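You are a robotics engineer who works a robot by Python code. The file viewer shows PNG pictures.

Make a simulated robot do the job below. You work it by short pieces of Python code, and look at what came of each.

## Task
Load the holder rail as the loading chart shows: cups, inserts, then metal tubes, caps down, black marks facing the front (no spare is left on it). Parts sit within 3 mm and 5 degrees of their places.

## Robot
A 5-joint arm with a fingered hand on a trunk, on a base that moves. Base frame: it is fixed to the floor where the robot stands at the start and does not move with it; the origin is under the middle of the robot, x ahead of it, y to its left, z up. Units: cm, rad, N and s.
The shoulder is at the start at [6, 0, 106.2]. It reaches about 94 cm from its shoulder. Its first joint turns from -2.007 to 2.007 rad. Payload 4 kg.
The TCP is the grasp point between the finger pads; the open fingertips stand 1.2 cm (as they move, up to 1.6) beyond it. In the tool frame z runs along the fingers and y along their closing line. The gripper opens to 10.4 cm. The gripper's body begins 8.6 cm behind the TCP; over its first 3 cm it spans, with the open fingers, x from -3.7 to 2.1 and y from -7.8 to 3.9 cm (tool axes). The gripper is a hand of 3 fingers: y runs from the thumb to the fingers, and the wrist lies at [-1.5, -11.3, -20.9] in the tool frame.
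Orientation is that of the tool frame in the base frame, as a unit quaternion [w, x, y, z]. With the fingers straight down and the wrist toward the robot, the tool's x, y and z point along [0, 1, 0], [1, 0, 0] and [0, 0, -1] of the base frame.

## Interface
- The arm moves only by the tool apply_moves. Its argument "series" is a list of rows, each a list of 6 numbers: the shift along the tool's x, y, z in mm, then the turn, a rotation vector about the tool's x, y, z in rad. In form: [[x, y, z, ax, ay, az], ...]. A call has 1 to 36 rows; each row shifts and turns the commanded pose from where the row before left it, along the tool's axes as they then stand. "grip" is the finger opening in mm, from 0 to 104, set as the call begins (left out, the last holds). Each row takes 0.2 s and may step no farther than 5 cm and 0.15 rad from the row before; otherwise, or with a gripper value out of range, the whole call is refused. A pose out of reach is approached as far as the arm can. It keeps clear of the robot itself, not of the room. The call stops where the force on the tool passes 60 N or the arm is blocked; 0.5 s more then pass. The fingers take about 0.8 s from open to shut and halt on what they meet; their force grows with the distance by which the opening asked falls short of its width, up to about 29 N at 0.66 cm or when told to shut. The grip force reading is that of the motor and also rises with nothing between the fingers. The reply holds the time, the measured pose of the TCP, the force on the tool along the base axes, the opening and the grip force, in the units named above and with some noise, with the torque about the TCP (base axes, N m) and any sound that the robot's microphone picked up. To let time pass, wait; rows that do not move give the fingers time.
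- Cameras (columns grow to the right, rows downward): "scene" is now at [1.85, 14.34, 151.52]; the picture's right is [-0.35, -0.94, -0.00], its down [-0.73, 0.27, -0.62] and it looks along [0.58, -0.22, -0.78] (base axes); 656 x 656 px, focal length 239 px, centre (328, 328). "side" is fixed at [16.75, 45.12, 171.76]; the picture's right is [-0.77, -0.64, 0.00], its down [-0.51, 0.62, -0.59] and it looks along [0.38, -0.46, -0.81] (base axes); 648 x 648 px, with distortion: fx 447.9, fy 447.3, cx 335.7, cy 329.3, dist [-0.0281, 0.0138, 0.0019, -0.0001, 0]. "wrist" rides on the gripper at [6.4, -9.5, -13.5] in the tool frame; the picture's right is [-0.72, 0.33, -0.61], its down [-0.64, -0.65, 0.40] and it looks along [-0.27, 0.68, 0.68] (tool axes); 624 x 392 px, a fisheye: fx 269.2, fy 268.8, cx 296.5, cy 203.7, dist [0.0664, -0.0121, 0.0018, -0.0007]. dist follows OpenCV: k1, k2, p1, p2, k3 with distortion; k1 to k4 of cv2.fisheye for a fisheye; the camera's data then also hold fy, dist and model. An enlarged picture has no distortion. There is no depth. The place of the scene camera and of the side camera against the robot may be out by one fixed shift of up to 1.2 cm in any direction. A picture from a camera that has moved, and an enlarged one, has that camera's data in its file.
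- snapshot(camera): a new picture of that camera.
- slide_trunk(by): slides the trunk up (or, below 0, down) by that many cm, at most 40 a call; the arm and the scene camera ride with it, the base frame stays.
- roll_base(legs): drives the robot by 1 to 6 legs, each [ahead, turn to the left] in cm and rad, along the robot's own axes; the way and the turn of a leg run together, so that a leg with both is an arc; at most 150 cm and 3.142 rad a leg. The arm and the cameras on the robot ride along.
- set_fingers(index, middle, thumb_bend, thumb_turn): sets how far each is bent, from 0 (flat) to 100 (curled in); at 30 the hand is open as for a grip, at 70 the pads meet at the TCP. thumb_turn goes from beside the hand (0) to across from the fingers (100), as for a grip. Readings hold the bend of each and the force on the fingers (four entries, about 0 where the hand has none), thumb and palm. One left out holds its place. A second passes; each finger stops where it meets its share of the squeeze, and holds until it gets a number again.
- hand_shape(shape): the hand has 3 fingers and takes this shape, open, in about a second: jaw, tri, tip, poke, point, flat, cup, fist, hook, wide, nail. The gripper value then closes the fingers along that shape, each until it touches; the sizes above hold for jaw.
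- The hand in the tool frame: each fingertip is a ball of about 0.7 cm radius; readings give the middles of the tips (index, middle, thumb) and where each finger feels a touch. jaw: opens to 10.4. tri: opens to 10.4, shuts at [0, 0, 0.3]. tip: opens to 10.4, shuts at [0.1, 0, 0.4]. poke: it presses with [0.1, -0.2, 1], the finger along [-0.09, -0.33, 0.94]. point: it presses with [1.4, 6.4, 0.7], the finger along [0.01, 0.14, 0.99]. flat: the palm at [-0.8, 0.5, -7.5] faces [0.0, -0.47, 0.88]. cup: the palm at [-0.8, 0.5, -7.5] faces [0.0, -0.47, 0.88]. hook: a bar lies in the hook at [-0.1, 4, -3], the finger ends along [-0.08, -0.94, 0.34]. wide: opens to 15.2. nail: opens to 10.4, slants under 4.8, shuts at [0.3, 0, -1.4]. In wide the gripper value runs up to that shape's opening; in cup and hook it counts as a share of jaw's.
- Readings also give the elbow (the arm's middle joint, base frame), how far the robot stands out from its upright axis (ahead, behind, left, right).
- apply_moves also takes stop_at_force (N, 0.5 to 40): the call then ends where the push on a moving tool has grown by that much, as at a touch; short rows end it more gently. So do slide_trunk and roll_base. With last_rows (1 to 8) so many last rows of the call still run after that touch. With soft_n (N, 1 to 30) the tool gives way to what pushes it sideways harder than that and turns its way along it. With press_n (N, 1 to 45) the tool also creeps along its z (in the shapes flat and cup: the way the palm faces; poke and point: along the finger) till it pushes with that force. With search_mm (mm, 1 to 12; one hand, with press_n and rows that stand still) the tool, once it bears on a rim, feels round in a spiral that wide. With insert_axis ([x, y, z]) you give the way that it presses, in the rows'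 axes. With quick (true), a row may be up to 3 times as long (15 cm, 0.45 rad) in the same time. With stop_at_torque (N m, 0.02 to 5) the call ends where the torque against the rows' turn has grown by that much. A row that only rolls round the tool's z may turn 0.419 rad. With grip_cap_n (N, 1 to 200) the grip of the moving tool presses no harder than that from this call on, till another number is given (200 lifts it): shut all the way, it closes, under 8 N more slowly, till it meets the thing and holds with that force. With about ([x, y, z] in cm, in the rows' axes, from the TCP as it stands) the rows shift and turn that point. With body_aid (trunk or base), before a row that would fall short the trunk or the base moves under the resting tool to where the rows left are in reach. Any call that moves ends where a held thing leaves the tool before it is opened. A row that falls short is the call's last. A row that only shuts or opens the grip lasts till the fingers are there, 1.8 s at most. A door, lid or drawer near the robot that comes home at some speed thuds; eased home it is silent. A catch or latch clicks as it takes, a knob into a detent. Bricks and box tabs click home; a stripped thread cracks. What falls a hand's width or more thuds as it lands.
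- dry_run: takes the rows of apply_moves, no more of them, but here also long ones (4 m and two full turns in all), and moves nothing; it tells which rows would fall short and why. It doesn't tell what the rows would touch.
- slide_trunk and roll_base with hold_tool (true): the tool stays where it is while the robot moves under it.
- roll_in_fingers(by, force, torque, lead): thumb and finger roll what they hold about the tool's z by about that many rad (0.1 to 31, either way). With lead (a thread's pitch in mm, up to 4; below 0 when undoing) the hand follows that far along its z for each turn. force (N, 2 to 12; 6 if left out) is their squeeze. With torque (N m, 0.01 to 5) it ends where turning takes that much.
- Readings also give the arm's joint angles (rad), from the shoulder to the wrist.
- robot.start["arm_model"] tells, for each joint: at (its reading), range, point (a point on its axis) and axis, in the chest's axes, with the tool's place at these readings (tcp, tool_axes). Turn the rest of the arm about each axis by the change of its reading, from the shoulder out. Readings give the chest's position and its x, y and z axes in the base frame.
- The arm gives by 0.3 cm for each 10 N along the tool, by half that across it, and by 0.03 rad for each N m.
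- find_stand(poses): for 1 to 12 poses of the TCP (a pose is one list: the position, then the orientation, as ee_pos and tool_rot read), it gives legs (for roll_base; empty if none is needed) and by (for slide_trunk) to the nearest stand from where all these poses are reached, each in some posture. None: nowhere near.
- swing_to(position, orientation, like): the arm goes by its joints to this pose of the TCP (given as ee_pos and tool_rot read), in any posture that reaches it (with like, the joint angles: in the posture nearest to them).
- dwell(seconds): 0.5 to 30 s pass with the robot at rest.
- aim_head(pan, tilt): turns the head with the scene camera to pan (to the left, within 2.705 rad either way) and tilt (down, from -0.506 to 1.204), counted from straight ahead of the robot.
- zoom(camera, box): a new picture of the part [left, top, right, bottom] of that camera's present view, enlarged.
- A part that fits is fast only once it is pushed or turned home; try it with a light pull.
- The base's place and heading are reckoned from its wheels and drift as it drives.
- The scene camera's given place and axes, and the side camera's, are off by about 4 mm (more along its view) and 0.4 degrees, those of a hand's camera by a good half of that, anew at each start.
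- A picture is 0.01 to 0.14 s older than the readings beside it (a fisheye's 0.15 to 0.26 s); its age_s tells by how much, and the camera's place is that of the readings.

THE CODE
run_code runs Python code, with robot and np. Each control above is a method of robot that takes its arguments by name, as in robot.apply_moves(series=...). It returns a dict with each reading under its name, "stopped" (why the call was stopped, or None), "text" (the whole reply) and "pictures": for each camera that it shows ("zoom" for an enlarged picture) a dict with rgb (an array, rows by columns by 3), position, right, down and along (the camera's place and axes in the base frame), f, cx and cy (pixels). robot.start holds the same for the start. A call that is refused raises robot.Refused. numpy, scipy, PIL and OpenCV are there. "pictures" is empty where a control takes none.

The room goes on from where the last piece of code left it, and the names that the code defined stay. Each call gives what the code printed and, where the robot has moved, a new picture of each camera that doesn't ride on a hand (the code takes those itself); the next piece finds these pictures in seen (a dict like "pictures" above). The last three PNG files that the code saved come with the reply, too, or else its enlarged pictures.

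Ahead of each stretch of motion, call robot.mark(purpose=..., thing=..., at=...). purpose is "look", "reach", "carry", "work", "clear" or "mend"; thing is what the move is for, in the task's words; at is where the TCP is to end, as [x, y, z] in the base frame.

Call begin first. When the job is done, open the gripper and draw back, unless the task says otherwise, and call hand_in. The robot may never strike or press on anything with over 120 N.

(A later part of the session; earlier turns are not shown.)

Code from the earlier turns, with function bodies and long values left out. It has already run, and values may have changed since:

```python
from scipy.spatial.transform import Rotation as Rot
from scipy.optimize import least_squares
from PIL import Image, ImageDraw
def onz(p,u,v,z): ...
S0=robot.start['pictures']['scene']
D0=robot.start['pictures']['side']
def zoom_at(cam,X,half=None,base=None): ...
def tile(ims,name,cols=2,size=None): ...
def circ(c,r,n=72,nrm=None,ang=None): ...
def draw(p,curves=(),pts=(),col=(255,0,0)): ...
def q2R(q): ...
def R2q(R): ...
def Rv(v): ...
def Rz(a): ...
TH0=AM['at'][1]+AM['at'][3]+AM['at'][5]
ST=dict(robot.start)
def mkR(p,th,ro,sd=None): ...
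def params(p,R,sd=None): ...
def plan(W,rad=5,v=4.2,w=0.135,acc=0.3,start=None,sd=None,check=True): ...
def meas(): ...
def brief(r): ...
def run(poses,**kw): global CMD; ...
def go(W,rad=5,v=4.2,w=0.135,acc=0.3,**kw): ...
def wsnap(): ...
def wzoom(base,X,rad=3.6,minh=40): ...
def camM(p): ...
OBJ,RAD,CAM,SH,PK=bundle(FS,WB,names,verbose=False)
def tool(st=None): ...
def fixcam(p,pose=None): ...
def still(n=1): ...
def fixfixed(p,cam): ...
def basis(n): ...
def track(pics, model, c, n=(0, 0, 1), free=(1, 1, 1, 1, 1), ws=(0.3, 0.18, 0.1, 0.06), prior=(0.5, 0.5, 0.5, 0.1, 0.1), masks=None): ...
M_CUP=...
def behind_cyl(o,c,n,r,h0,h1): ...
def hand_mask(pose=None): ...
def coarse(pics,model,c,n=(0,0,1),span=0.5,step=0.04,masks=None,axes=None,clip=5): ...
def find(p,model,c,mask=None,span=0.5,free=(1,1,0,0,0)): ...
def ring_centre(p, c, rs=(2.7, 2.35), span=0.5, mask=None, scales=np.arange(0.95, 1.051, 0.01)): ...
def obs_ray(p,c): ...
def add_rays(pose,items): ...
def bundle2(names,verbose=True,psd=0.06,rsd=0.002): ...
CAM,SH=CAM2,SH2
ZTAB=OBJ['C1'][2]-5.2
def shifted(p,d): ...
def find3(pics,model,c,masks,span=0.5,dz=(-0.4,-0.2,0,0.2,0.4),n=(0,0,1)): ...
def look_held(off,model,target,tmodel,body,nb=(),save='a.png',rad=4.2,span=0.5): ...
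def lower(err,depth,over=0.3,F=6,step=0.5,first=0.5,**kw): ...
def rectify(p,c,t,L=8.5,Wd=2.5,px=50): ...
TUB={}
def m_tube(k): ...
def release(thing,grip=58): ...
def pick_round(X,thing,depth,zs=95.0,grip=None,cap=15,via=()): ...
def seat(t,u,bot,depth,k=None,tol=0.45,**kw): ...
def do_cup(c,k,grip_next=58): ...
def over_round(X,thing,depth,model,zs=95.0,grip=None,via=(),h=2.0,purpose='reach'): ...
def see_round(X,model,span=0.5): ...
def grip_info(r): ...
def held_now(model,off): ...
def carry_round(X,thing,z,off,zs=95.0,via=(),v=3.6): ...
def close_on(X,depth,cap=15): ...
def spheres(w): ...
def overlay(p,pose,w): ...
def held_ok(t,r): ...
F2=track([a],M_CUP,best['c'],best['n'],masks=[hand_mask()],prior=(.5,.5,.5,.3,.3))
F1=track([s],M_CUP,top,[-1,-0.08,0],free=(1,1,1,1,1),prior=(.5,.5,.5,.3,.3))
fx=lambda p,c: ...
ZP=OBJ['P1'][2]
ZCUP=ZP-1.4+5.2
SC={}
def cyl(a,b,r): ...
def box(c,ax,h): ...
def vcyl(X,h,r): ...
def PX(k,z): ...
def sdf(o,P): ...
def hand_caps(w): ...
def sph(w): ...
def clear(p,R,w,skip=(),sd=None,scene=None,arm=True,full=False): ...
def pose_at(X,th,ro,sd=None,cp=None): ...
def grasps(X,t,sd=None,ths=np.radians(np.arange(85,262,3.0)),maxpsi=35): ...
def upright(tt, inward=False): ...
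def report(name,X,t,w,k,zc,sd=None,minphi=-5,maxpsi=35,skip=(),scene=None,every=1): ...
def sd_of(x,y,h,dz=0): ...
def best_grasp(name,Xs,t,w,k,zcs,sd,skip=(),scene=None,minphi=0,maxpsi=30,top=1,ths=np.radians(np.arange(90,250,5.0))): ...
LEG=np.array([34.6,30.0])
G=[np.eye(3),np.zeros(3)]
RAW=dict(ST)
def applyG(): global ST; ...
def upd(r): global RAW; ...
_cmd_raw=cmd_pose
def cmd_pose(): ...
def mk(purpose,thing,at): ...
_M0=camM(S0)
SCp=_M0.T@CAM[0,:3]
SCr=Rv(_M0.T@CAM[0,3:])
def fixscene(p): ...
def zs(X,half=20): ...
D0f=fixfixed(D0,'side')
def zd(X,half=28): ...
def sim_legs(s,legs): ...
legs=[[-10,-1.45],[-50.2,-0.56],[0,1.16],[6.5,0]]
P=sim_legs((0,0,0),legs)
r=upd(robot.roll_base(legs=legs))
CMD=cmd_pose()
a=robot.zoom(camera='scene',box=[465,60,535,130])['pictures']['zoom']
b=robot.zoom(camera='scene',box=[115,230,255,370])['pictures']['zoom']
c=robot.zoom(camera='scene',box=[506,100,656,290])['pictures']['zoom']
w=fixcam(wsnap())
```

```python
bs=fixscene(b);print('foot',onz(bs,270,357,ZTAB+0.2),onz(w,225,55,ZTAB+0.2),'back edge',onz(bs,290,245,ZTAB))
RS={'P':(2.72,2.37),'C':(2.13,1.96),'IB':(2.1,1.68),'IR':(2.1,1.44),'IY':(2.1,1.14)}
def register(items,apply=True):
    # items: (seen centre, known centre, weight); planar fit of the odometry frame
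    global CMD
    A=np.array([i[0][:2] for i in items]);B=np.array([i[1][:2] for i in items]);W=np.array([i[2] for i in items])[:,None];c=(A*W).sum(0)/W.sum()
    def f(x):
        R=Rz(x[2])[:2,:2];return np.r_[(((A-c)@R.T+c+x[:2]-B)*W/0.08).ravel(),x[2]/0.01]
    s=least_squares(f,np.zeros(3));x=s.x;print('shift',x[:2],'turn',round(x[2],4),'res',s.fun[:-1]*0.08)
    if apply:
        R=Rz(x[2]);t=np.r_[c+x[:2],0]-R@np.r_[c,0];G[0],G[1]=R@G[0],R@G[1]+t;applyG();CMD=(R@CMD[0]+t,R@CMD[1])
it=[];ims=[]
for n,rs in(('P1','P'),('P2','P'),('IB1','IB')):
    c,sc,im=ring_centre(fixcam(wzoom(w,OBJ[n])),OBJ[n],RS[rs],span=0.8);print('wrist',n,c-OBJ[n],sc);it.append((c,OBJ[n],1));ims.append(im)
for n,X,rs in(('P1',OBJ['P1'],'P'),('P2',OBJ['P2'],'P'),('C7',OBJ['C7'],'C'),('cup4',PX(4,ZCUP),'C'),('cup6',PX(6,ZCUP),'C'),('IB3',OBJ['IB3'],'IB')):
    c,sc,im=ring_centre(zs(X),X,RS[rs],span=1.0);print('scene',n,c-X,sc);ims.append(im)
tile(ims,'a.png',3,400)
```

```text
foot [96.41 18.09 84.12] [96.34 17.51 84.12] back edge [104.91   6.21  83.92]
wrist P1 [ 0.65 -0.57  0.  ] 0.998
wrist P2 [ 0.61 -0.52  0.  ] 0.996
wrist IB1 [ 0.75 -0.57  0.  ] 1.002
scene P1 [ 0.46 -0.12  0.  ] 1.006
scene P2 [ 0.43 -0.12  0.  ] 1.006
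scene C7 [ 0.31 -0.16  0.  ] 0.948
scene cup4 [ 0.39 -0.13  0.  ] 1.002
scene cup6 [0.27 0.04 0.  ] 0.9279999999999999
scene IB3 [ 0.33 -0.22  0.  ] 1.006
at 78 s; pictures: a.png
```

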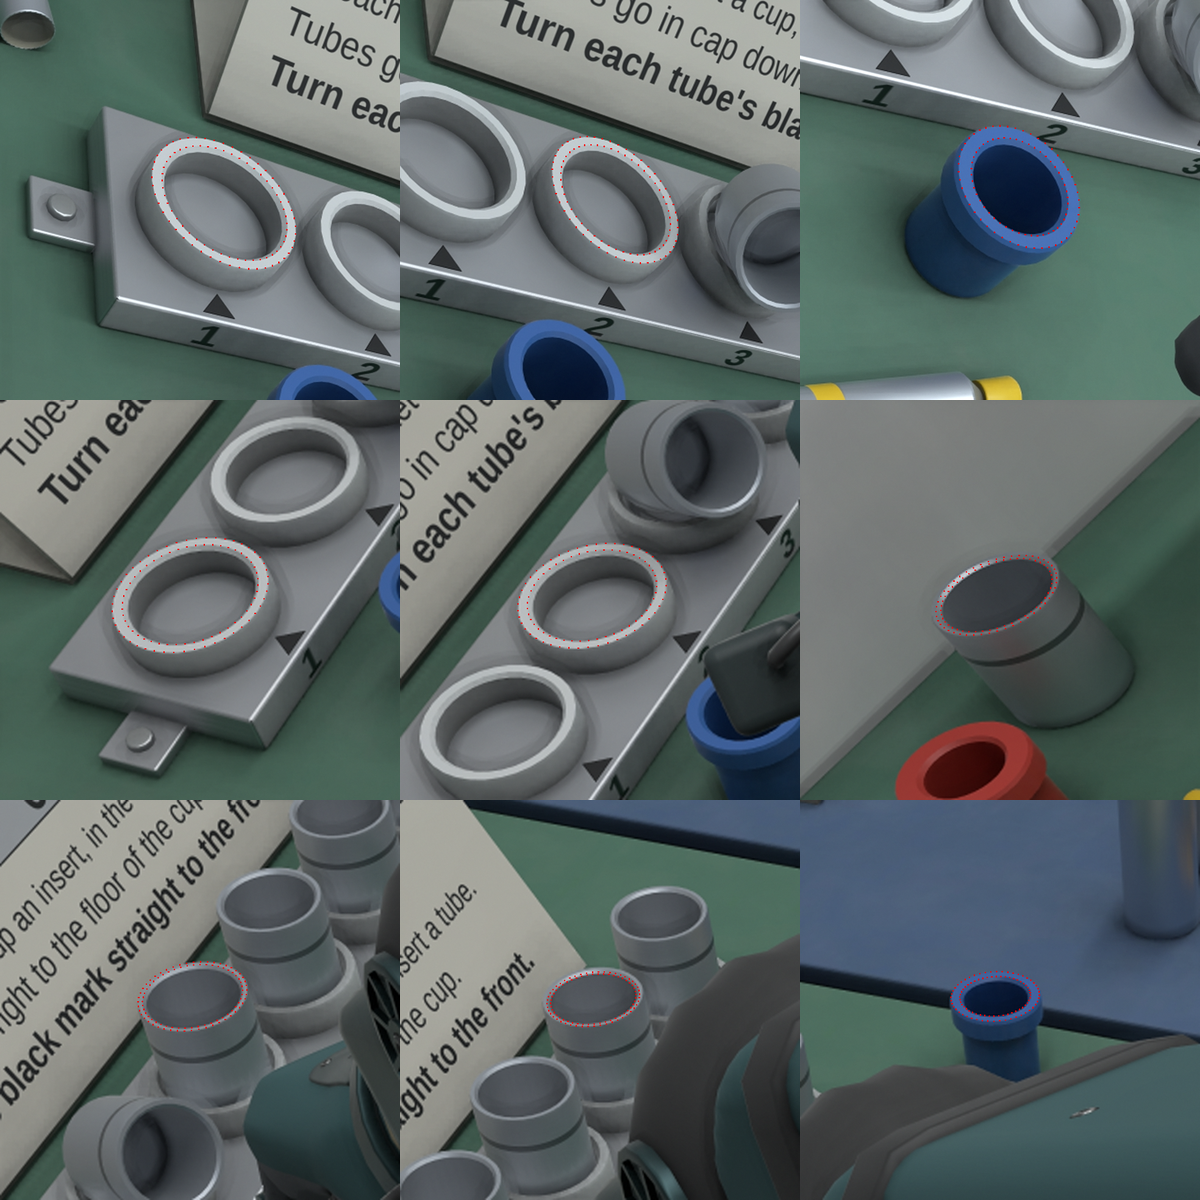

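```python
register([(OBJ[n]+[0.48,-0.3,0],OBJ[n],1) for n in('P1','P7')])
def dense(poses,start=None):
    out=[];p0,R0_=start or CMD
    for p,R in poses:
        n=max(1,int(np.linalg.norm(p-p0)/0.8),int(np.linalg.norm(Rot.from_matrix(R0_.T@R).as_rotvec())/0.05))
        for k in range(1,n+1): out.append((p0+(p-p0)*k/n,R0_@Rv(Rot.from_matrix(R0_.T@R).as_rotvec()*k/n)))
        p0,R0_=p,R
    return out
def held_pts(a,b,r):
    e1,e2,n=basis(np.array(b)-a);ang=np.linspace(0,2*np.pi,12,endpoint=False);ring=r*(np.outer(np.cos(ang),e1)+np.outer(np.sin(ang),e2))
    return np.vstack([c+ring for c in np.linspace(a,b,8)]+[[a],[b]])
def path_clear(poses,w,skip=(),held=None,start=None,hskip=(),sd=None,h0=0.8):
    best={};D=dense(poses,start);z0=(start or CMD)[0]
    for i,(p,R) in enumerate(D):
        cs=clear(p,R,w,skip,sd,full=True)
        if cs[0]==-99: print('out of reach',p);return -99
        for c in cs:
            if c[0]<best.get(c[1],(9,))[0]: best[c[1]]=(c[0],c[2],'%d/%d'%(i+1,len(D)))
        if held is not None and np.linalg.norm(p-z0)>h0:
            Q=p+held@R.T
            for n,o in SC.items():
                if n in skip or n in hskip: continue
                d=round(float(sdf(o,Q).min()),2)
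                if d<best.get('held-'+n,(9,))[0]: best['held-'+n]=(d,'%d/%d'%(i+1,len(D)))
    b=sorted(best.items(),key=lambda x:x[1][0])[:6];print(len(poses),'rows; clearance',b);return b[0][1][0]
X=F1['c']-2.7*F1['n'];tF=-F1['n']
report('F1',X,tF,5.5,2,ZCUP-2.7,maxpsi=25,minphi=30)
gs=grasps(X,tF,ths=np.radians([114]));g=[x for x in gs if x['phi']>0][0];print(g['q'],g['phi'],g['psi'])
def appdir(g,t):
    d=np.cross(g['R'][:,1],t);return d*np.sign(d[2])/np.linalg.norm(d)
d=appdir(g,tF);print(d)
def W5(p,g): return [*p,g['th'],g['ro']]
pre=g['p']+4.2*d
poses=plan([W5(pre+[-3,3,6],g),W5(pre,g)],rad=6);path_clear(poses,5.5)
path_clear(plan([W5(g['p'],g)],start=poses[-1],v=1),5.5,start=poses[-1])
```

```text
shift [-0.48  0.3 ] turn -0.0 res [0. 0. 0. 0.]
th 109 ro 40 phi 41 psi 22 s 1 (0.26, 'table', (0.0, -3.5, 0.3)) | place th 122 ro -62 (1.14, 'rail', (0.6, 3.5, 0.4))
th 112 ro 41 phi 40 psi 19 s 1 (0.43, 'table', (0.0, -3.5, 0.3)) | place th 121 ro -63 (1.13, 'rail', (0.6, 3.5, 0.4))
th 115 ro 42 phi 39 psi 17 s 1 (0.41, 'R2', (-1.1, 3.6, 0.1)) | place th 120 ro -64 (1.12, 'rail', (0.6, 3.5, 0.4))
th 118 ro 42 phi 38 psi 14 s 1 (0.29, 'R2', (-1.1, 3.6, 0.1)) | place th 119 ro -65 (1.11, 'rail', (0.6, 3.5, 0.4))
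th 121 ro 43 phi 37 psi 11 s 1 (0.18, 'R2', (-1.2, 3.8, -0.3)) | place th 118 ro -66 (1.09, 'rail', (0.6, 3.5, 0.4))
th 124 ro 43 phi 35 psi 8 s 1 (0.06, 'R2', (-1.2, 3.8, -0.3)) | place th 117 ro -67 (1.08, 'rail', (0.6, 3.5, 0.4))
th 127 ro 44 phi 34 psi 6 s 1 (-0.05, 'R2', (-1.2, 3.8, -0.3)) | place th 116 ro -68 (1.07, 'rail', (0.6, 3.5, 0.4))
th 130 ro 44 phi 32 psi 3 s 1 (-0.15, 'R2', (-1.2, 3.8, -0.3)) | place th 115 ro -69 (1.06, 'rail', (0.6, 3.5, 0.4))
[ 0.08  1.25  0.    0.88  0.   -0.14  0.73] 39.471494884815584 17.51345664940121
[-0.01  0.3   0.95]
15 rows; clearance [('F1', (2.1, (-1.1, 3.5, 0.4), '59/59')), ('IY1', (3.59, (-1.3, 4.3, -1.2), '59/59')), ('R2', (4.12, (-1.1, 3.5, 0.4), '59/59')), ('rail', (4.39, (0.0, -3.5, 0.3), '59/59')), ('B1', (4.79, (0.0, -4.0, -1.4), '58/59')), ('cup6', (6.39, (0.0, -3.5, 0.3), '56/59'))]
7 rows; clearance [('R2', (0.46, (-1.1, 3.6, 0.1), '7/7')), ('F1', (0.49, (0.0, -3.5, 0.3), '7/7')), ('table', (0.55, (0.0, -3.5, 0.3), '7/7')), ('IY1', (0.62, (-1.4, 4.6, -2.9), '7/7')), ('rail', (4.24, (0.0, -3.5, 0.3), '1/7'))]
at 78 s; pictures: none, as the robot has not moved
```

```python
r=run(poses)
w=fixcam(wsnap());p=fixcam(wzoom(w,X,5.5));hm=hand_mask()
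e1,e2,_=basis(F1['n'])
c=coarse(p,M_CUP,F1['c'],F1['n'],span=0.9,step=0.06,masks=[hm],axes=(np.array([1,0,0.]),np.array([0,1,0.])))
u=track(p,M_CUP,c,F1['n'],masks=[hm],ws=(0.25,0.15,0.08,0.05));print(u['c'],u['n'],u['good'],u['tot'],'thought',F1['c'],F1['n'])
tile([u['ims'][0],overlay(zd(X+[0,0,3],60),tool(),5.5)],'a.png')
Image.fromarray(draw(w,[circ(PX(k,ZCUP),2.13,16) for k in(5,6,7)]+[circ(OBJ[n],2.1,16) for n in('IB3','IY1')])).resize((1248,784),Image.LANCZOS).save('w.png')
```

```text
t 82.5 stop None p [64.3, -21.18, 90.66] F [-0.2, -0.2, 0.0] T [0.02, 0.03, 0.01] w 5.52 gf 0.1
[ 61.04 -22.6   86.55] [-1.   -0.02  0.01] 30 239 thought [ 61.23 -22.23  86.12] [-1.   -0.04  0.  ]
at 83 s; pictures: scene, side, a.png, w.png
```

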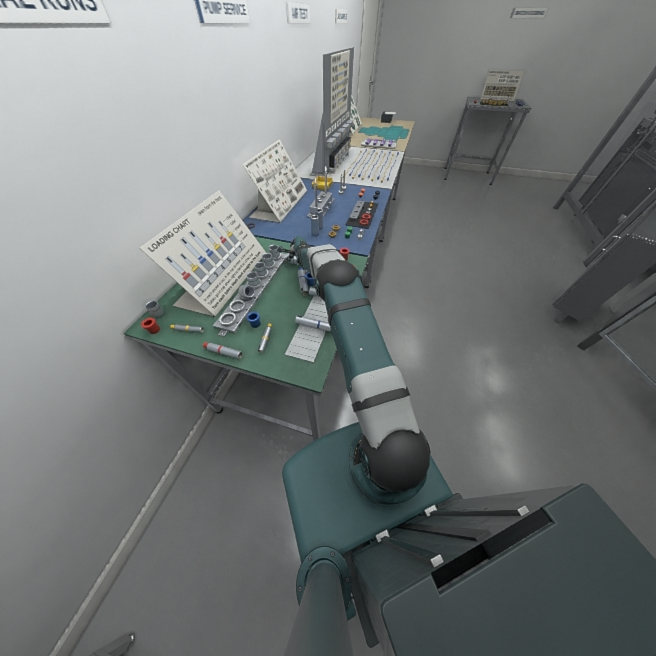

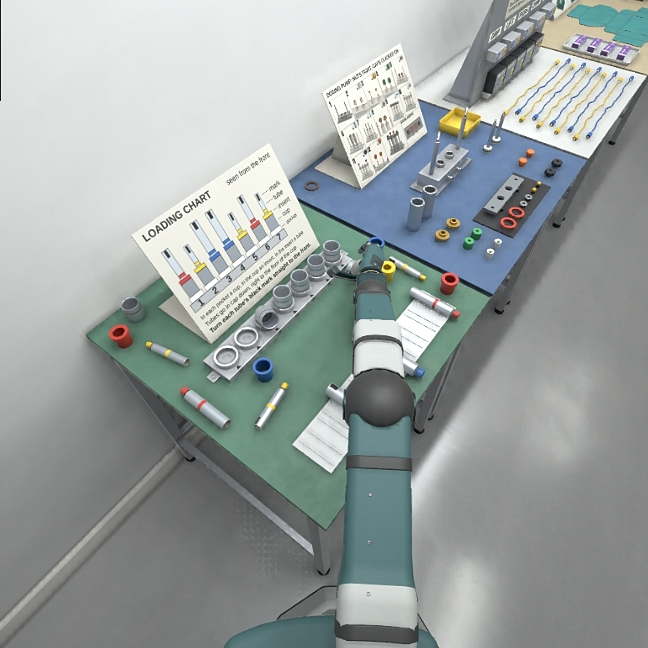

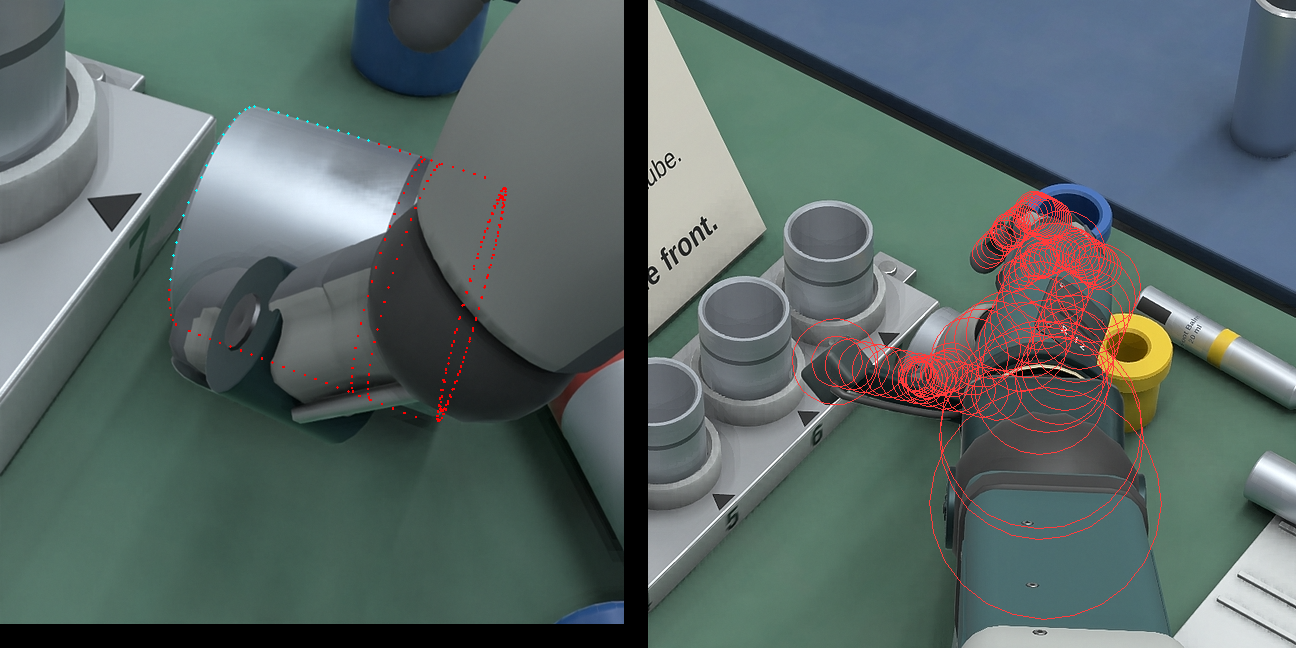

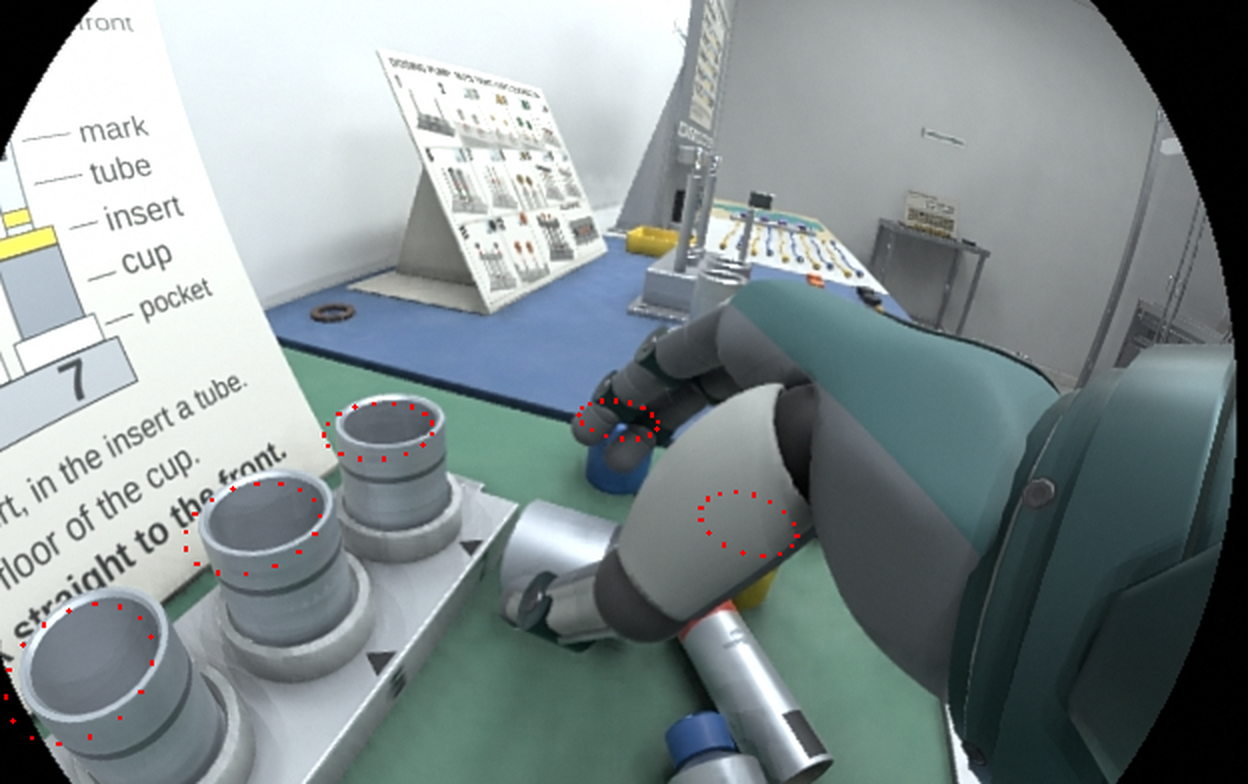

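```python
M_SEAT=[('circ',2.13,0,'all',0),('circ',1.96,0,'all',0),('circ',2.2,-1.56,'near',0),('circ',2.2,-1.26,'near',0),('sil',2.2,-3.3,-0.4),('circ',2.73,-3.8,'near',0),('circ',2.79,-5.2,'near',0)]
ims=[];D=[]
for k in(5,6,7):
    q=fixcam(wzoom(w,PX(k,ZCUP-2),4));u=find3([q],M_SEAT,PX(k,ZCUP+0.3),[None],span=1.0,dz=(-0.3,0,0.3,0.6));print(k,u['c']-PX(k,ZCUP),u['good'],u['tot']);ims+=u['ims'];D.append(u['c']-PX(k,ZCUP))
q=fixcam(wzoom(w,TUB['R2']['end']+2*TUB['R2']['t'],4));u=track(q,m_tube('R'),TUB['R2']['end']+np.mean(D,0),-TUB['R2']['t'],masks=[hm]);print('R2',u['c']-TUB['R2']['end'],u['good']);ims+=u['ims']
tile(ims,'a.png',2,500)
print(tool()[0],meas()[0],CMD[0]);wr=robot.snapshot(camera='wrist')['pictures']['wrist'];print(G[0]@wr['position']+G[1],w['position'])
```

```text
5 [-0.   -0.59  0.25] 232 248
6 [-0.02 -0.61  0.26] 233 248
7 [-0.08 -0.57  0.26] 228 248
R2 [-0.05 -0.66  0.17] 76
[ 63.77 -20.87  90.75] [ 63.82 -20.88  90.66] [ 63.82 -20.74  90.52]
[ 59.68  -7.72 101.65] [ 59.45  -7.67 101.7 ]
at 83 s; pictures: a.png
```

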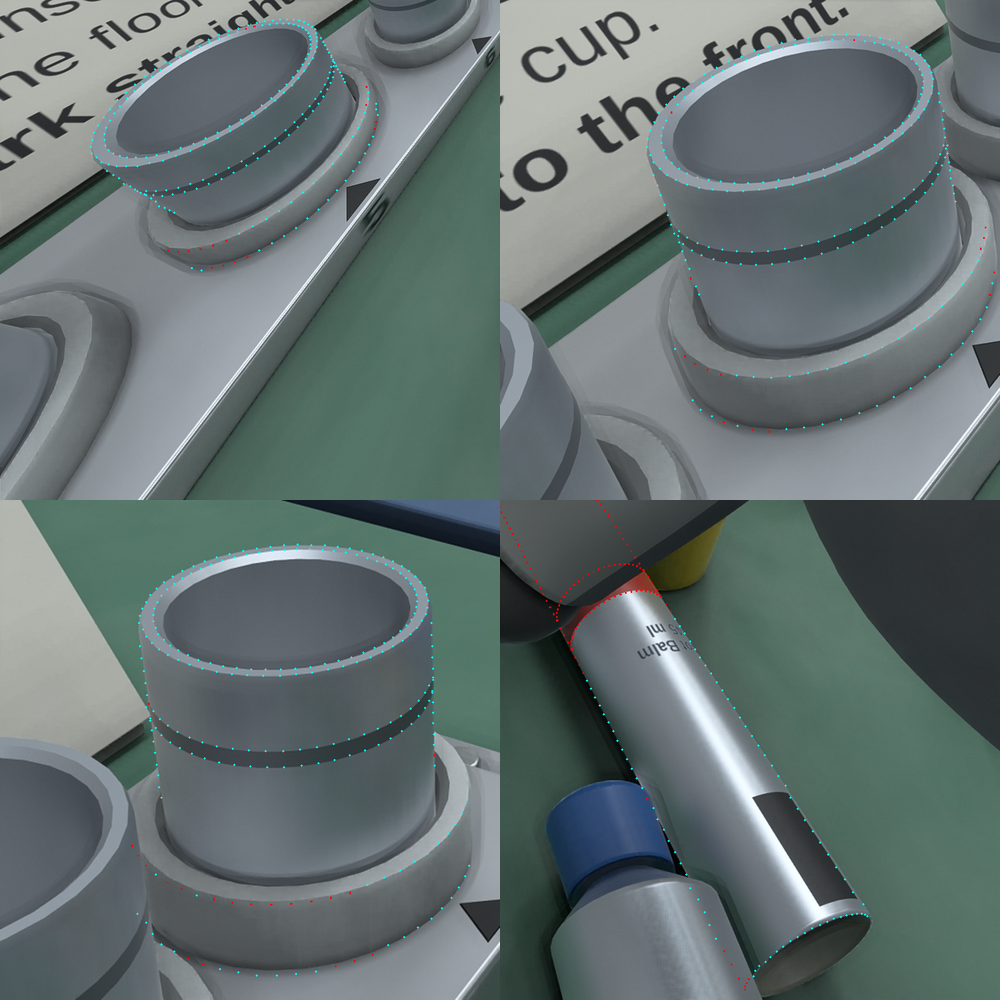

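```python
def shiftG(d):
    global CMD
    d=np.array(d,float);G[1]=G[1]+d;applyG();CMD=(CMD[0]+d,CMD[1])
shiftG(-np.mean(D,0))
CP=np.array([-0.2,0.1,0.38])
def to_grasp(X,t,th,s=None,ro0=None):
    gs=[x for x in grasps(X,t,ths=[th],maxpsi=60) if x['phi']>-12]
    ro0=params(*CMD)[1] if ro0 is None else ro0
    return min(gs,key=lambda x:abs(x['ro']-ro0))
g=to_grasp(X,tF,np.radians(114));bias=CMD[0]-tool()[0];print(bias)
d=appdir(g,tF)
poses=plan([W5(g['p']+bias+2.6*d,g),W5(g['p']+bias,g)],rad=1,v=1.3,acc=0.5)
path_clear([(p-bias,R) for p,R in poses],5.5,start=tool())
r=run(poses,stop_at_force=4)
w=fixcam(wsnap());p=fixcam(wzoom(w,X,4.5));hm=hand_mask()
u=track(p,M_CUP,F1['c'],F1['n'],masks=[hm],ws=(0.25,0.15,0.08,0.05));print(u['c'],u['n'],u['good'],u['tot'],'thought',F1['c'],F1['n'])
q=fixcam(wzoom(w,PX(7,ZCUP-2),4));v=find3([q],M_SEAT,PX(7,ZCUP),[None],span=0.4);print(v['c']-PX(7,ZCUP),v['good'])
P,R=tool();print('axis point in tool',R.T@(X+v['c']-PX(7,ZCUP)-P))
tile([u['ims'][0],zd(X+[0,0,1],35)],'a.png')
```

```text
[ 0.05  0.14 -0.23]
5 rows; clearance [('F1', (0.45, (-1.1, 3.5, 0.4), '4/5')), ('R2', (0.48, (-1.1, 3.6, 0.1), '5/5')), ('table', (0.51, (0.0, -3.5, 0.3), '5/5')), ('IY1', (0.62, (-1.4, 4.6, -2.9), '5/5')), ('rail', (4.09, (0.0, -3.5, 0.3), '1/5'))]
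t 84.6 stop None p [64.43, -22.57, 86.59] F [0.6, -0.4, 0.1] T [-0.02, 0.01, 0.01] w 5.52 gf 0.2
[ 61.37 -22.3   85.7 ] [-1.   -0.04 -0.05] 51 239 thought [ 61.23 -22.23  86.12] [-1.   -0.04  0.  ]
[ 0.04  0.19 -0.52] 211
axis point in tool [-0.34  0.07  0.6 ]
at 85 s; pictures: scene, side, a.png
```

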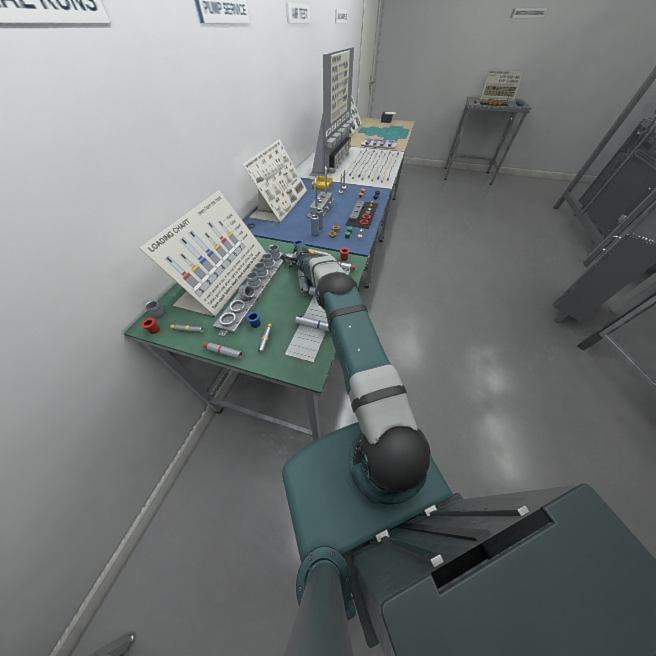

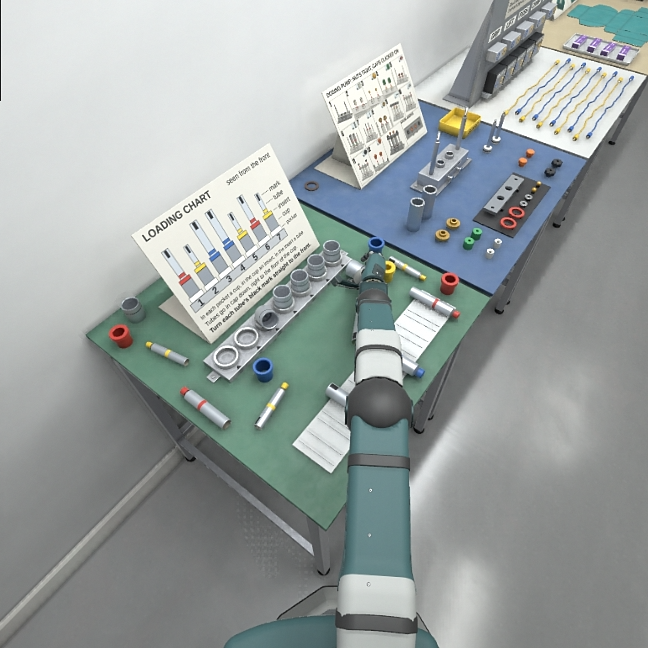

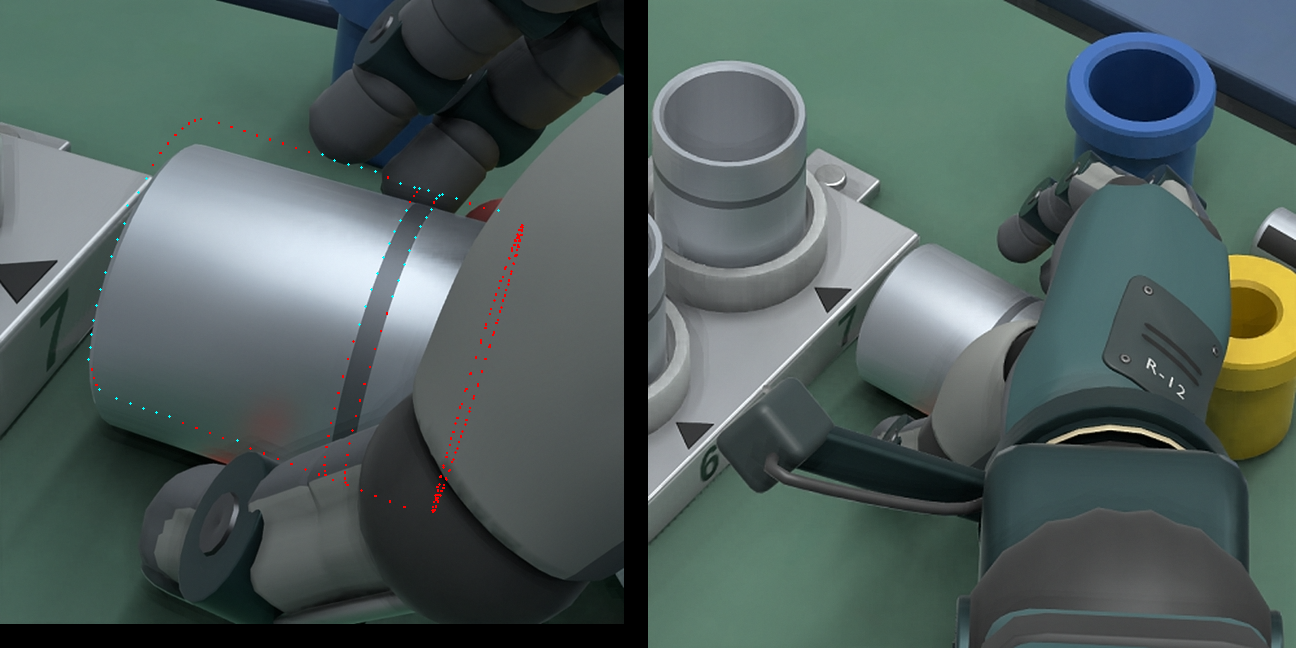

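```python
def fit_any(p,model,c,n,mask,span=0.7,dv=(-0.6,-0.3,0,0.3,0.6),free=(1,1,1,1,1),prior=(0.5,0.5,0.5,0.1,0.1)):
    # search across the view, then along it, then refine
    v=np.array(c)-p['position'];e1,e2,v=basis(v);best=None
    for k in dv:
        cc=coarse(p,model,np.array(c)+k*v,n,span=span,step=max(0.05,span/12),masks=[mask],axes=(e1,e2))
        u=track(p,model,cc,n,free=free,masks=[mask],ws=(0.2,0.12,0.07,0.05),prior=prior)
        if best is None or u['good']>best['good']: best=u
    return best
u=fit_any(p,M_CUP,F1['c']+v['c']-PX(7,ZCUP),F1['n'],hm);print(u['c'],u['n'],u['good'])
def axis_in_tool(c,n):
    P,R=tool();a=R.T@(c-P);m=R.T@n;h=(CP-a)@m;return a+h*m,m,h
print(axis_in_tool(u['c'],u['n']),tool()[0],meas()[0],CMD[0])
Image.fromarray(u['ims'][0]).save('a.png')
```

```text
[ 61.24 -22.06  85.67] [-1.   -0.03  0.01] 75
(array([-0.35,  0.11,  0.56]), array([-0.76, -0.01, -0.64]), -2.6985730806334116) [ 63.85 -21.67  86.23] [ 63.98 -21.68  86.33] [ 63.89 -21.77  86.26]
at 85 s; pictures: a.png
```

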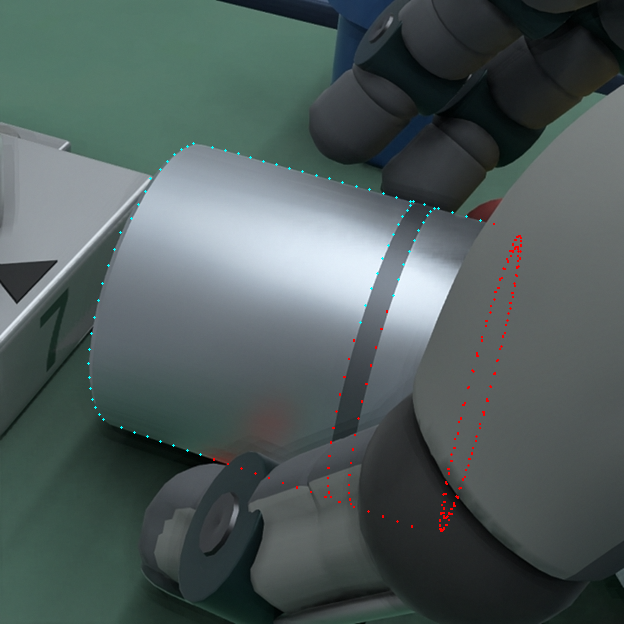

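```python
def nudge(dv,n=1,**kw):
    th,ro,_=params(*CMD);P=[CMD[0]+np.array(dv)*k/n for k in range(1,n+1)]
    return run([(x,mkR(x,th,ro)) for x in P],**kw)
def held_axis(model,c,n,rad=4.5,ctr=-2.0,span=0.5,save='a.png'):
    # c, n in the tool frame
    w=fixcam(wsnap());P,R=tool();p=fixcam(wzoom(w,P+R@(c+ctr*n),rad))
    u=fit_any(p,model,P+R@c,R@n,hand_mask(),span=span,dv=(-0.3,0,0.3));a,m,h=axis_in_tool(u['c'],u['n'])
    u.update(ct=R.T@(u['c']-P),nt=m,w=w);print('axis through',a,'dir',m.round(3),'h',round(h,2),'world',u['n'].round(3),u['good'],u['tot'])
    if save: Image.fromarray(u['ims'][0]).save(save)
    return u
a,m,h=axis_in_tool(u['c'],u['n']);dv=tool()[1]@(a-CP);print(dv)
nudge(dv)
r=run(still(1),grip=0,grip_cap_n=7);grip_info(r)
t=held_axis(M_CUP,CP-h*m,m)
```

```text
[-0.   -0.08 -0.22]
t 85.1 stop None p [64.38, -22.73, 86.52] F [0.5, -0.1, -0.1] T [0.0, -0.02, -0.03] w 5.52 gf 0.0
t 86.4 stop None p [64.38, -22.7, 86.51] F [0.0, -0.4, -0.2] T [-0.02, 0.0, 0.02] w 3.91 gf 7.0
[[0.55, 2.55, 0.43], [-1.11, 2.54, 0.47], [0.0, -2.77, 0.25]] [3.8, 0.9, 0.0, 0.1, 4.7, 0.1] [[0.67, 2.11, 0.46], [-1.1, 1.93, 0.34], [-0.09, -2.16, 0.47]]
axis through [-0.08 -0.01  0.24] dir [-0.76 -0.02 -0.65] h -2.69 world [-1.   -0.02  0.02] 74 239
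at 86 s; pictures: scene, side, a.png
```

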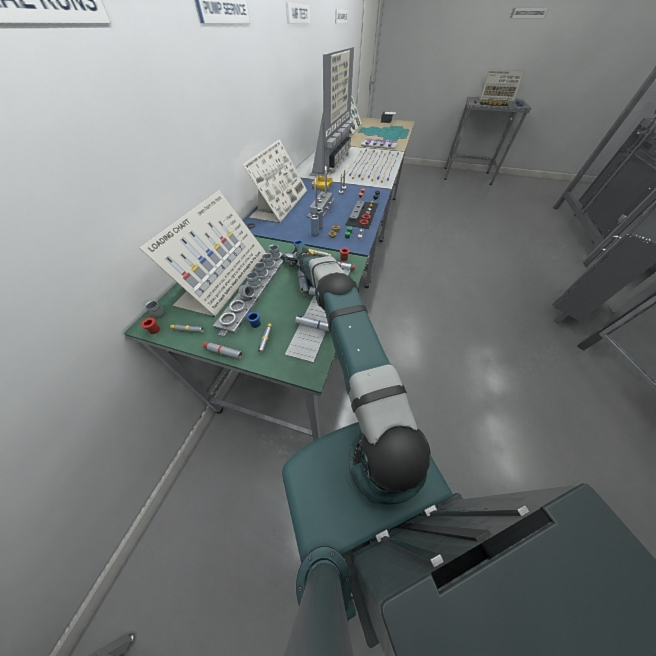

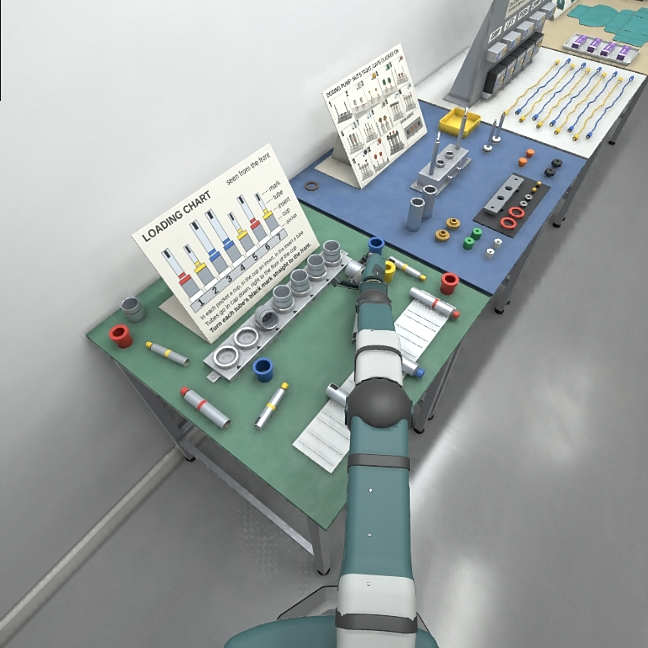

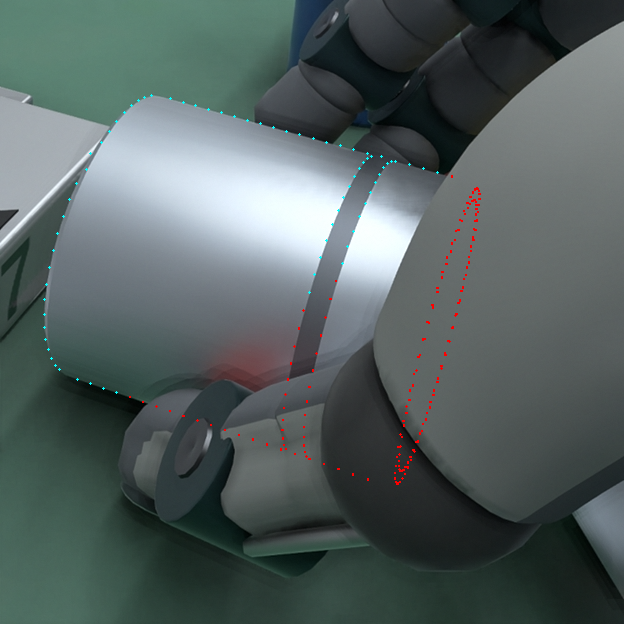

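```python
r=upd(robot.dwell(seconds=0.8));brief(r);grip_info(r)
t=held_axis(M_CUP,t['ct'],t['nt'])
```

```text
t 87.2 stop None p [64.23, -22.84, 86.37] F [0.3, 0.7, -0.4] T [0.0, -0.02, 0.03] w 3.84 gf 7.2
[[0.55, 2.55, 0.43], [-1.08, 2.56, 0.47], [0.0, -2.77, 0.25]] [4.3, 2.2, 0.1, 0.0, 6.3, 0.0] [[0.56, 2.14, 0.43], [-0.94, 1.89, 0.33], [-0.05, -2.3, 0.41]]
axis through [-0.07  0.08  0.23] dir [-0.77  0.   -0.64] h -2.7 world [-1.   -0.04  0.01] 76 239
at 87 s; pictures: scene, side, a.png
```

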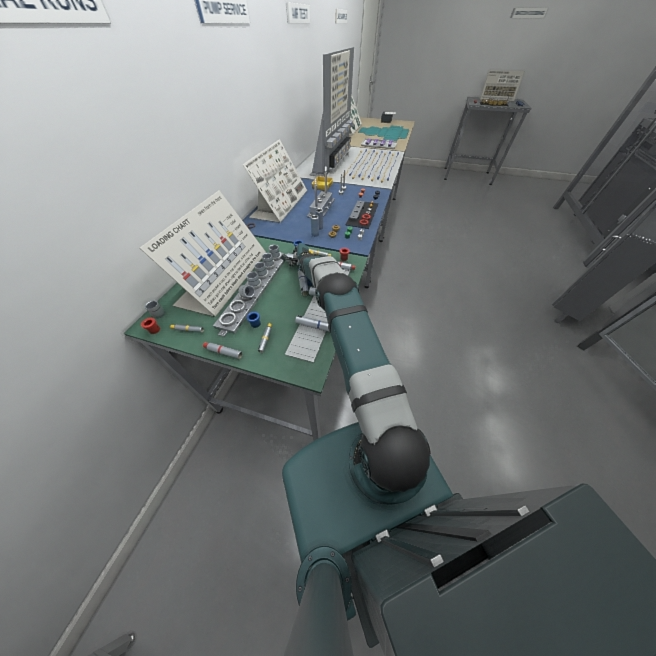

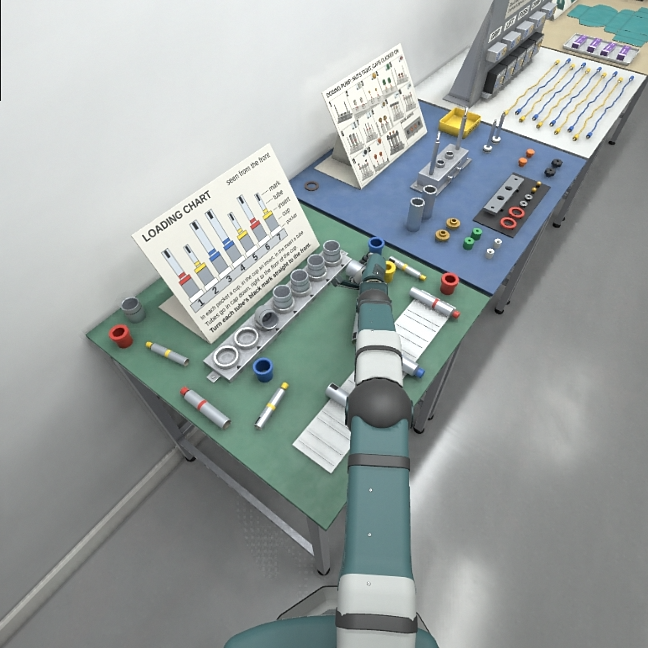

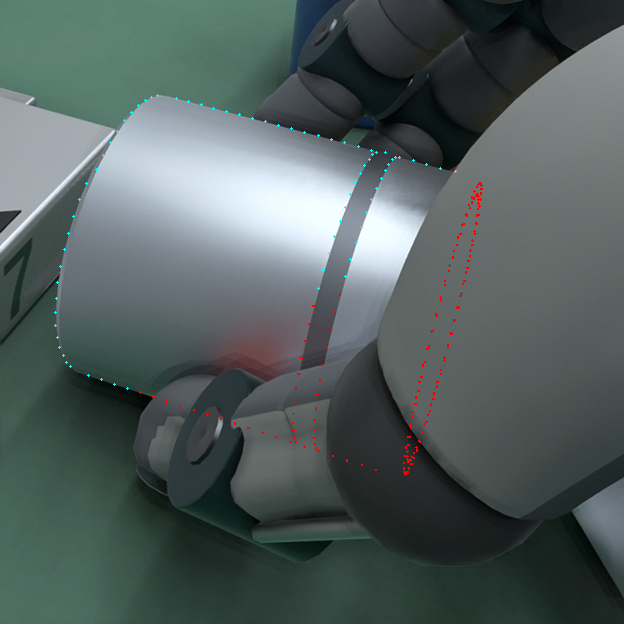

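```python
base={k:v for k,v in SC.items() if k!='F1'}
for (x,y) in [(18,60),(24,63),(30,65),(36,66),(44,66),(54,67)]:
    sd=sd_of(x,y,-0.8 if x<35 else -1.0);print((x,y))
    for k in(1,2):
        sc=dict(base);sc['cup%d'%k]=vcyl(PX(k,ZCUP),5.2,2.2)
        f2=best_grasp('F2',[F2['c']-d*F2['n'] for d in(1.6,2.2)],-F2['n'],5.4,3,[ZCUP-1.6,ZCUP-2.2],sd,maxpsi=45,scene=sc,ths=np.radians(np.arange(100,200,5.0)))
        sc['cup3']=vcyl(PX(3,ZCUP),5.2,2.2);sc.pop('F2');j=3-k
        p,R=pose_at(PX(j,ZCUP-1.4),TH0,0,sd);c=clear(p,R,5.2,('P%d'%j,),sd,sc)
        p,R=pose_at(OBJ['C7']-[0,0,1.4],TH0,0,sd);c7=clear(p,R,5.4,('C7',),sd,sc)
        print('  F1 in',k,f2,'| C7 pick',c7[:2],'place',c[:2])
```

```text
(18, 60)
  F1 in 1 [('zc 89.3 th 160 ro 104 phi 64 psi -39 s 1', (0.32, 'P3'), (2.54, 'rail'))] | C7 pick (-99, 'reach') place (0.48, 'cup3')
  F1 in 2 [('zc 89.3 th 160 ro 104 phi 64 psi -39 s 1', (0.32, 'P3'), (2.14, 'cup2'))] | C7 pick (-99, 'reach') place (0.77, 'cup2')
(24, 63)
  F1 in 1 [('zc 89.3 th 100 ro 67 phi 82 psi 12 s -1', (0.83, 'IB1'), (-0.76, 'cup4'))] | C7 pick (0.31, 'wall') place (0.12, 'cup3')
  F1 in 2 [('zc 89.3 th 155 ro 100 phi 69 psi -37 s 1', (0.44, 'P3'), (1.68, 'cup2'))] | C7 pick (0.31, 'wall') place (0.36, 'cup2')
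(30, 65)
  F1 in 1 [('zc 89.3 th 110 ro 59 phi 84 psi 11 s 1', (1.03, 'P2'), (0.2, 'cup4'))] | C7 pick (0.4, 'wall') place (-0.19, 'cup3')
  F1 in 2 [('zc 89.3 th 155 ro 88 phi 65 psi -32 s 1', (0.55, 'P3'), (1.42, 'cup2'))] | C7 pick (0.4, 'wall') place (0.0, 'cup2')
(36, 66)
  F1 in 1 [('zc 89.3 th 120 ro 63 phi 79 psi 1 s 1', (1.36, 'P3'), (0.53, 'cup4'))] | C7 pick (0.47, 'wall') place (-0.39, 'cup3')
  F1 in 2 [('zc 89.3 th 155 ro 79 phi 62 psi -29 s 1', (0.64, 'P3'), (1.2, 'cup2'))] | C7 pick (0.47, 'wall') place (-0.24, 'cup2')
(44, 66)
  F1 in 1 [('zc 89.3 th 130 ro 53 phi 66 psi -1 s 1', (1.46, 'P3'), (1.33, 'cup4'))] | C7 pick (0.6, 'wall') place (-0.6, 'cup3')
  F1 in 2 [('zc 89.3 th 160 ro 66 phi 54 psi -27 s 1', (0.67, 'P3'), (0.74, 'cup2'))] | C7 pick (0.6, 'wall') place (-0.54, 'cup2')
(54, 67)
  F1 in 1 [('zc 88.7 th 135 ro 38 phi 55 psi 1 s 1', (1.04, 'cup4'), (1.48, 'cup4'))] | C7 pick (0.85, 'IR1') place (-0.63, 'cup3')
  F1 in 2 [('zc 89.3 th 160 ro 52 phi 49 psi -23 s 1', (0.51, 'cup2'), (0.12, 'cup2'))] | C7 pick (0.85, 'IR1') place (-0.64, 'cup2')
at 87 s; pictures: none, as the robot has not moved
```

```python
def place_pose(t,X,hb):
    # pose at which the held thing hangs upright with its axis point hb (from its top) at X
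    th,ro=upright(-t['nt']);p,R=pose_at(X,th,ro,cp=t['ct']+hb*t['nt']);return dict(p=p,R=R,th=th,ro=ro)
SC.pop('F1')
gp=place_pose(t,PX(2,ZP+0.9),-5.2);print(gp['p'],np.degrees([gp['th'],gp['ro']]))
H=held_pts(t['ct'],t['ct']-5.2*t['nt'],2.2)
th,ro,_=params(*CMD)
mid=[61.5,1.5,91.5,gp['th'],gp['ro']]
poses=plan([[*(CMD[0]+[0,1.5,4.6]),th,ro],[63,-12,92,th,ro-0.55],mid],rad=[(2.0,3),5],v=2.6,w=0.11,acc=0.2)
path_clear(poses,3.9,held=H,h0=1.5)
poses2=plan([[63.5,10.5,92.5,gp['th'],gp['ro']],W5(gp['p']+[0,0,1.3],gp),W5(gp['p'],gp)],rad=[3,(2.5,1)],v=2.2,acc=0.25,start=poses[-1])
path_clear(poses2,3.9,held=H,start=poses[-1])
```

```text
[70.28 11.72 90.63] [120.65 -63.12]
24 rows; clearance [('IY1', (0.49, (-1.5, 4.4, -3.6), '1/41')), ('R2', (0.69, (-1.3, 3.7, -1.1), '1/41')), ('table', (0.7, (0.0, -2.7, 0.3), '1/41')), ('held-rail', (1.48, '3/41')), ('held-R2', (1.5, '3/41')), ('F2', (1.67, (0.8, 3.7, -1.1), '41/41'))]
11 rows; clearance [('held-F2', (0.74, '12/16')), ('held-P2', (0.9, '16/16')), ('F2', (1.51, (0.8, 3.7, -1.1), '2/16')), ('held-P3', (1.91, '16/16')), ('held-P1', (1.91, '16/16')), ('P2', (2.07, (0.6, 2.7, 0.4), '16/16'))]
at 87 s; pictures: none, as the robot has not moved
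```

```python
mk('mend','cup to pocket 2',gp['p']-[0,0,2.3])
r=run(poses);grip_info(r)
if not r['stopped']: t=held_axis(M_CUP,t['ct'],t['nt'])
```

```text
t 92.5 stop None p [61.98, 0.69, 91.94] F [0.3, 0.7, -2.1] T [-0.01, -0.03, -0.02] w 3.81 gf 7.1
[[0.58, 2.54, 0.47], [-1.08, 2.56, 0.47], [0.0, -2.89, 0.31]] [4.3, 2.0, 0.0, 0.0, 6.1, 0.0] [[0.68, 2.15, 0.46], [-1.06, 1.87, 0.28], [0.02, -2.34, 0.45]]
axis through [-0.12  0.1   0.3 ] dir [-0.74  0.   -0.67] h -2.63 world [-0.    0.05  1.  ] 74 239
at 92 s; pictures: scene, side, a.png
```

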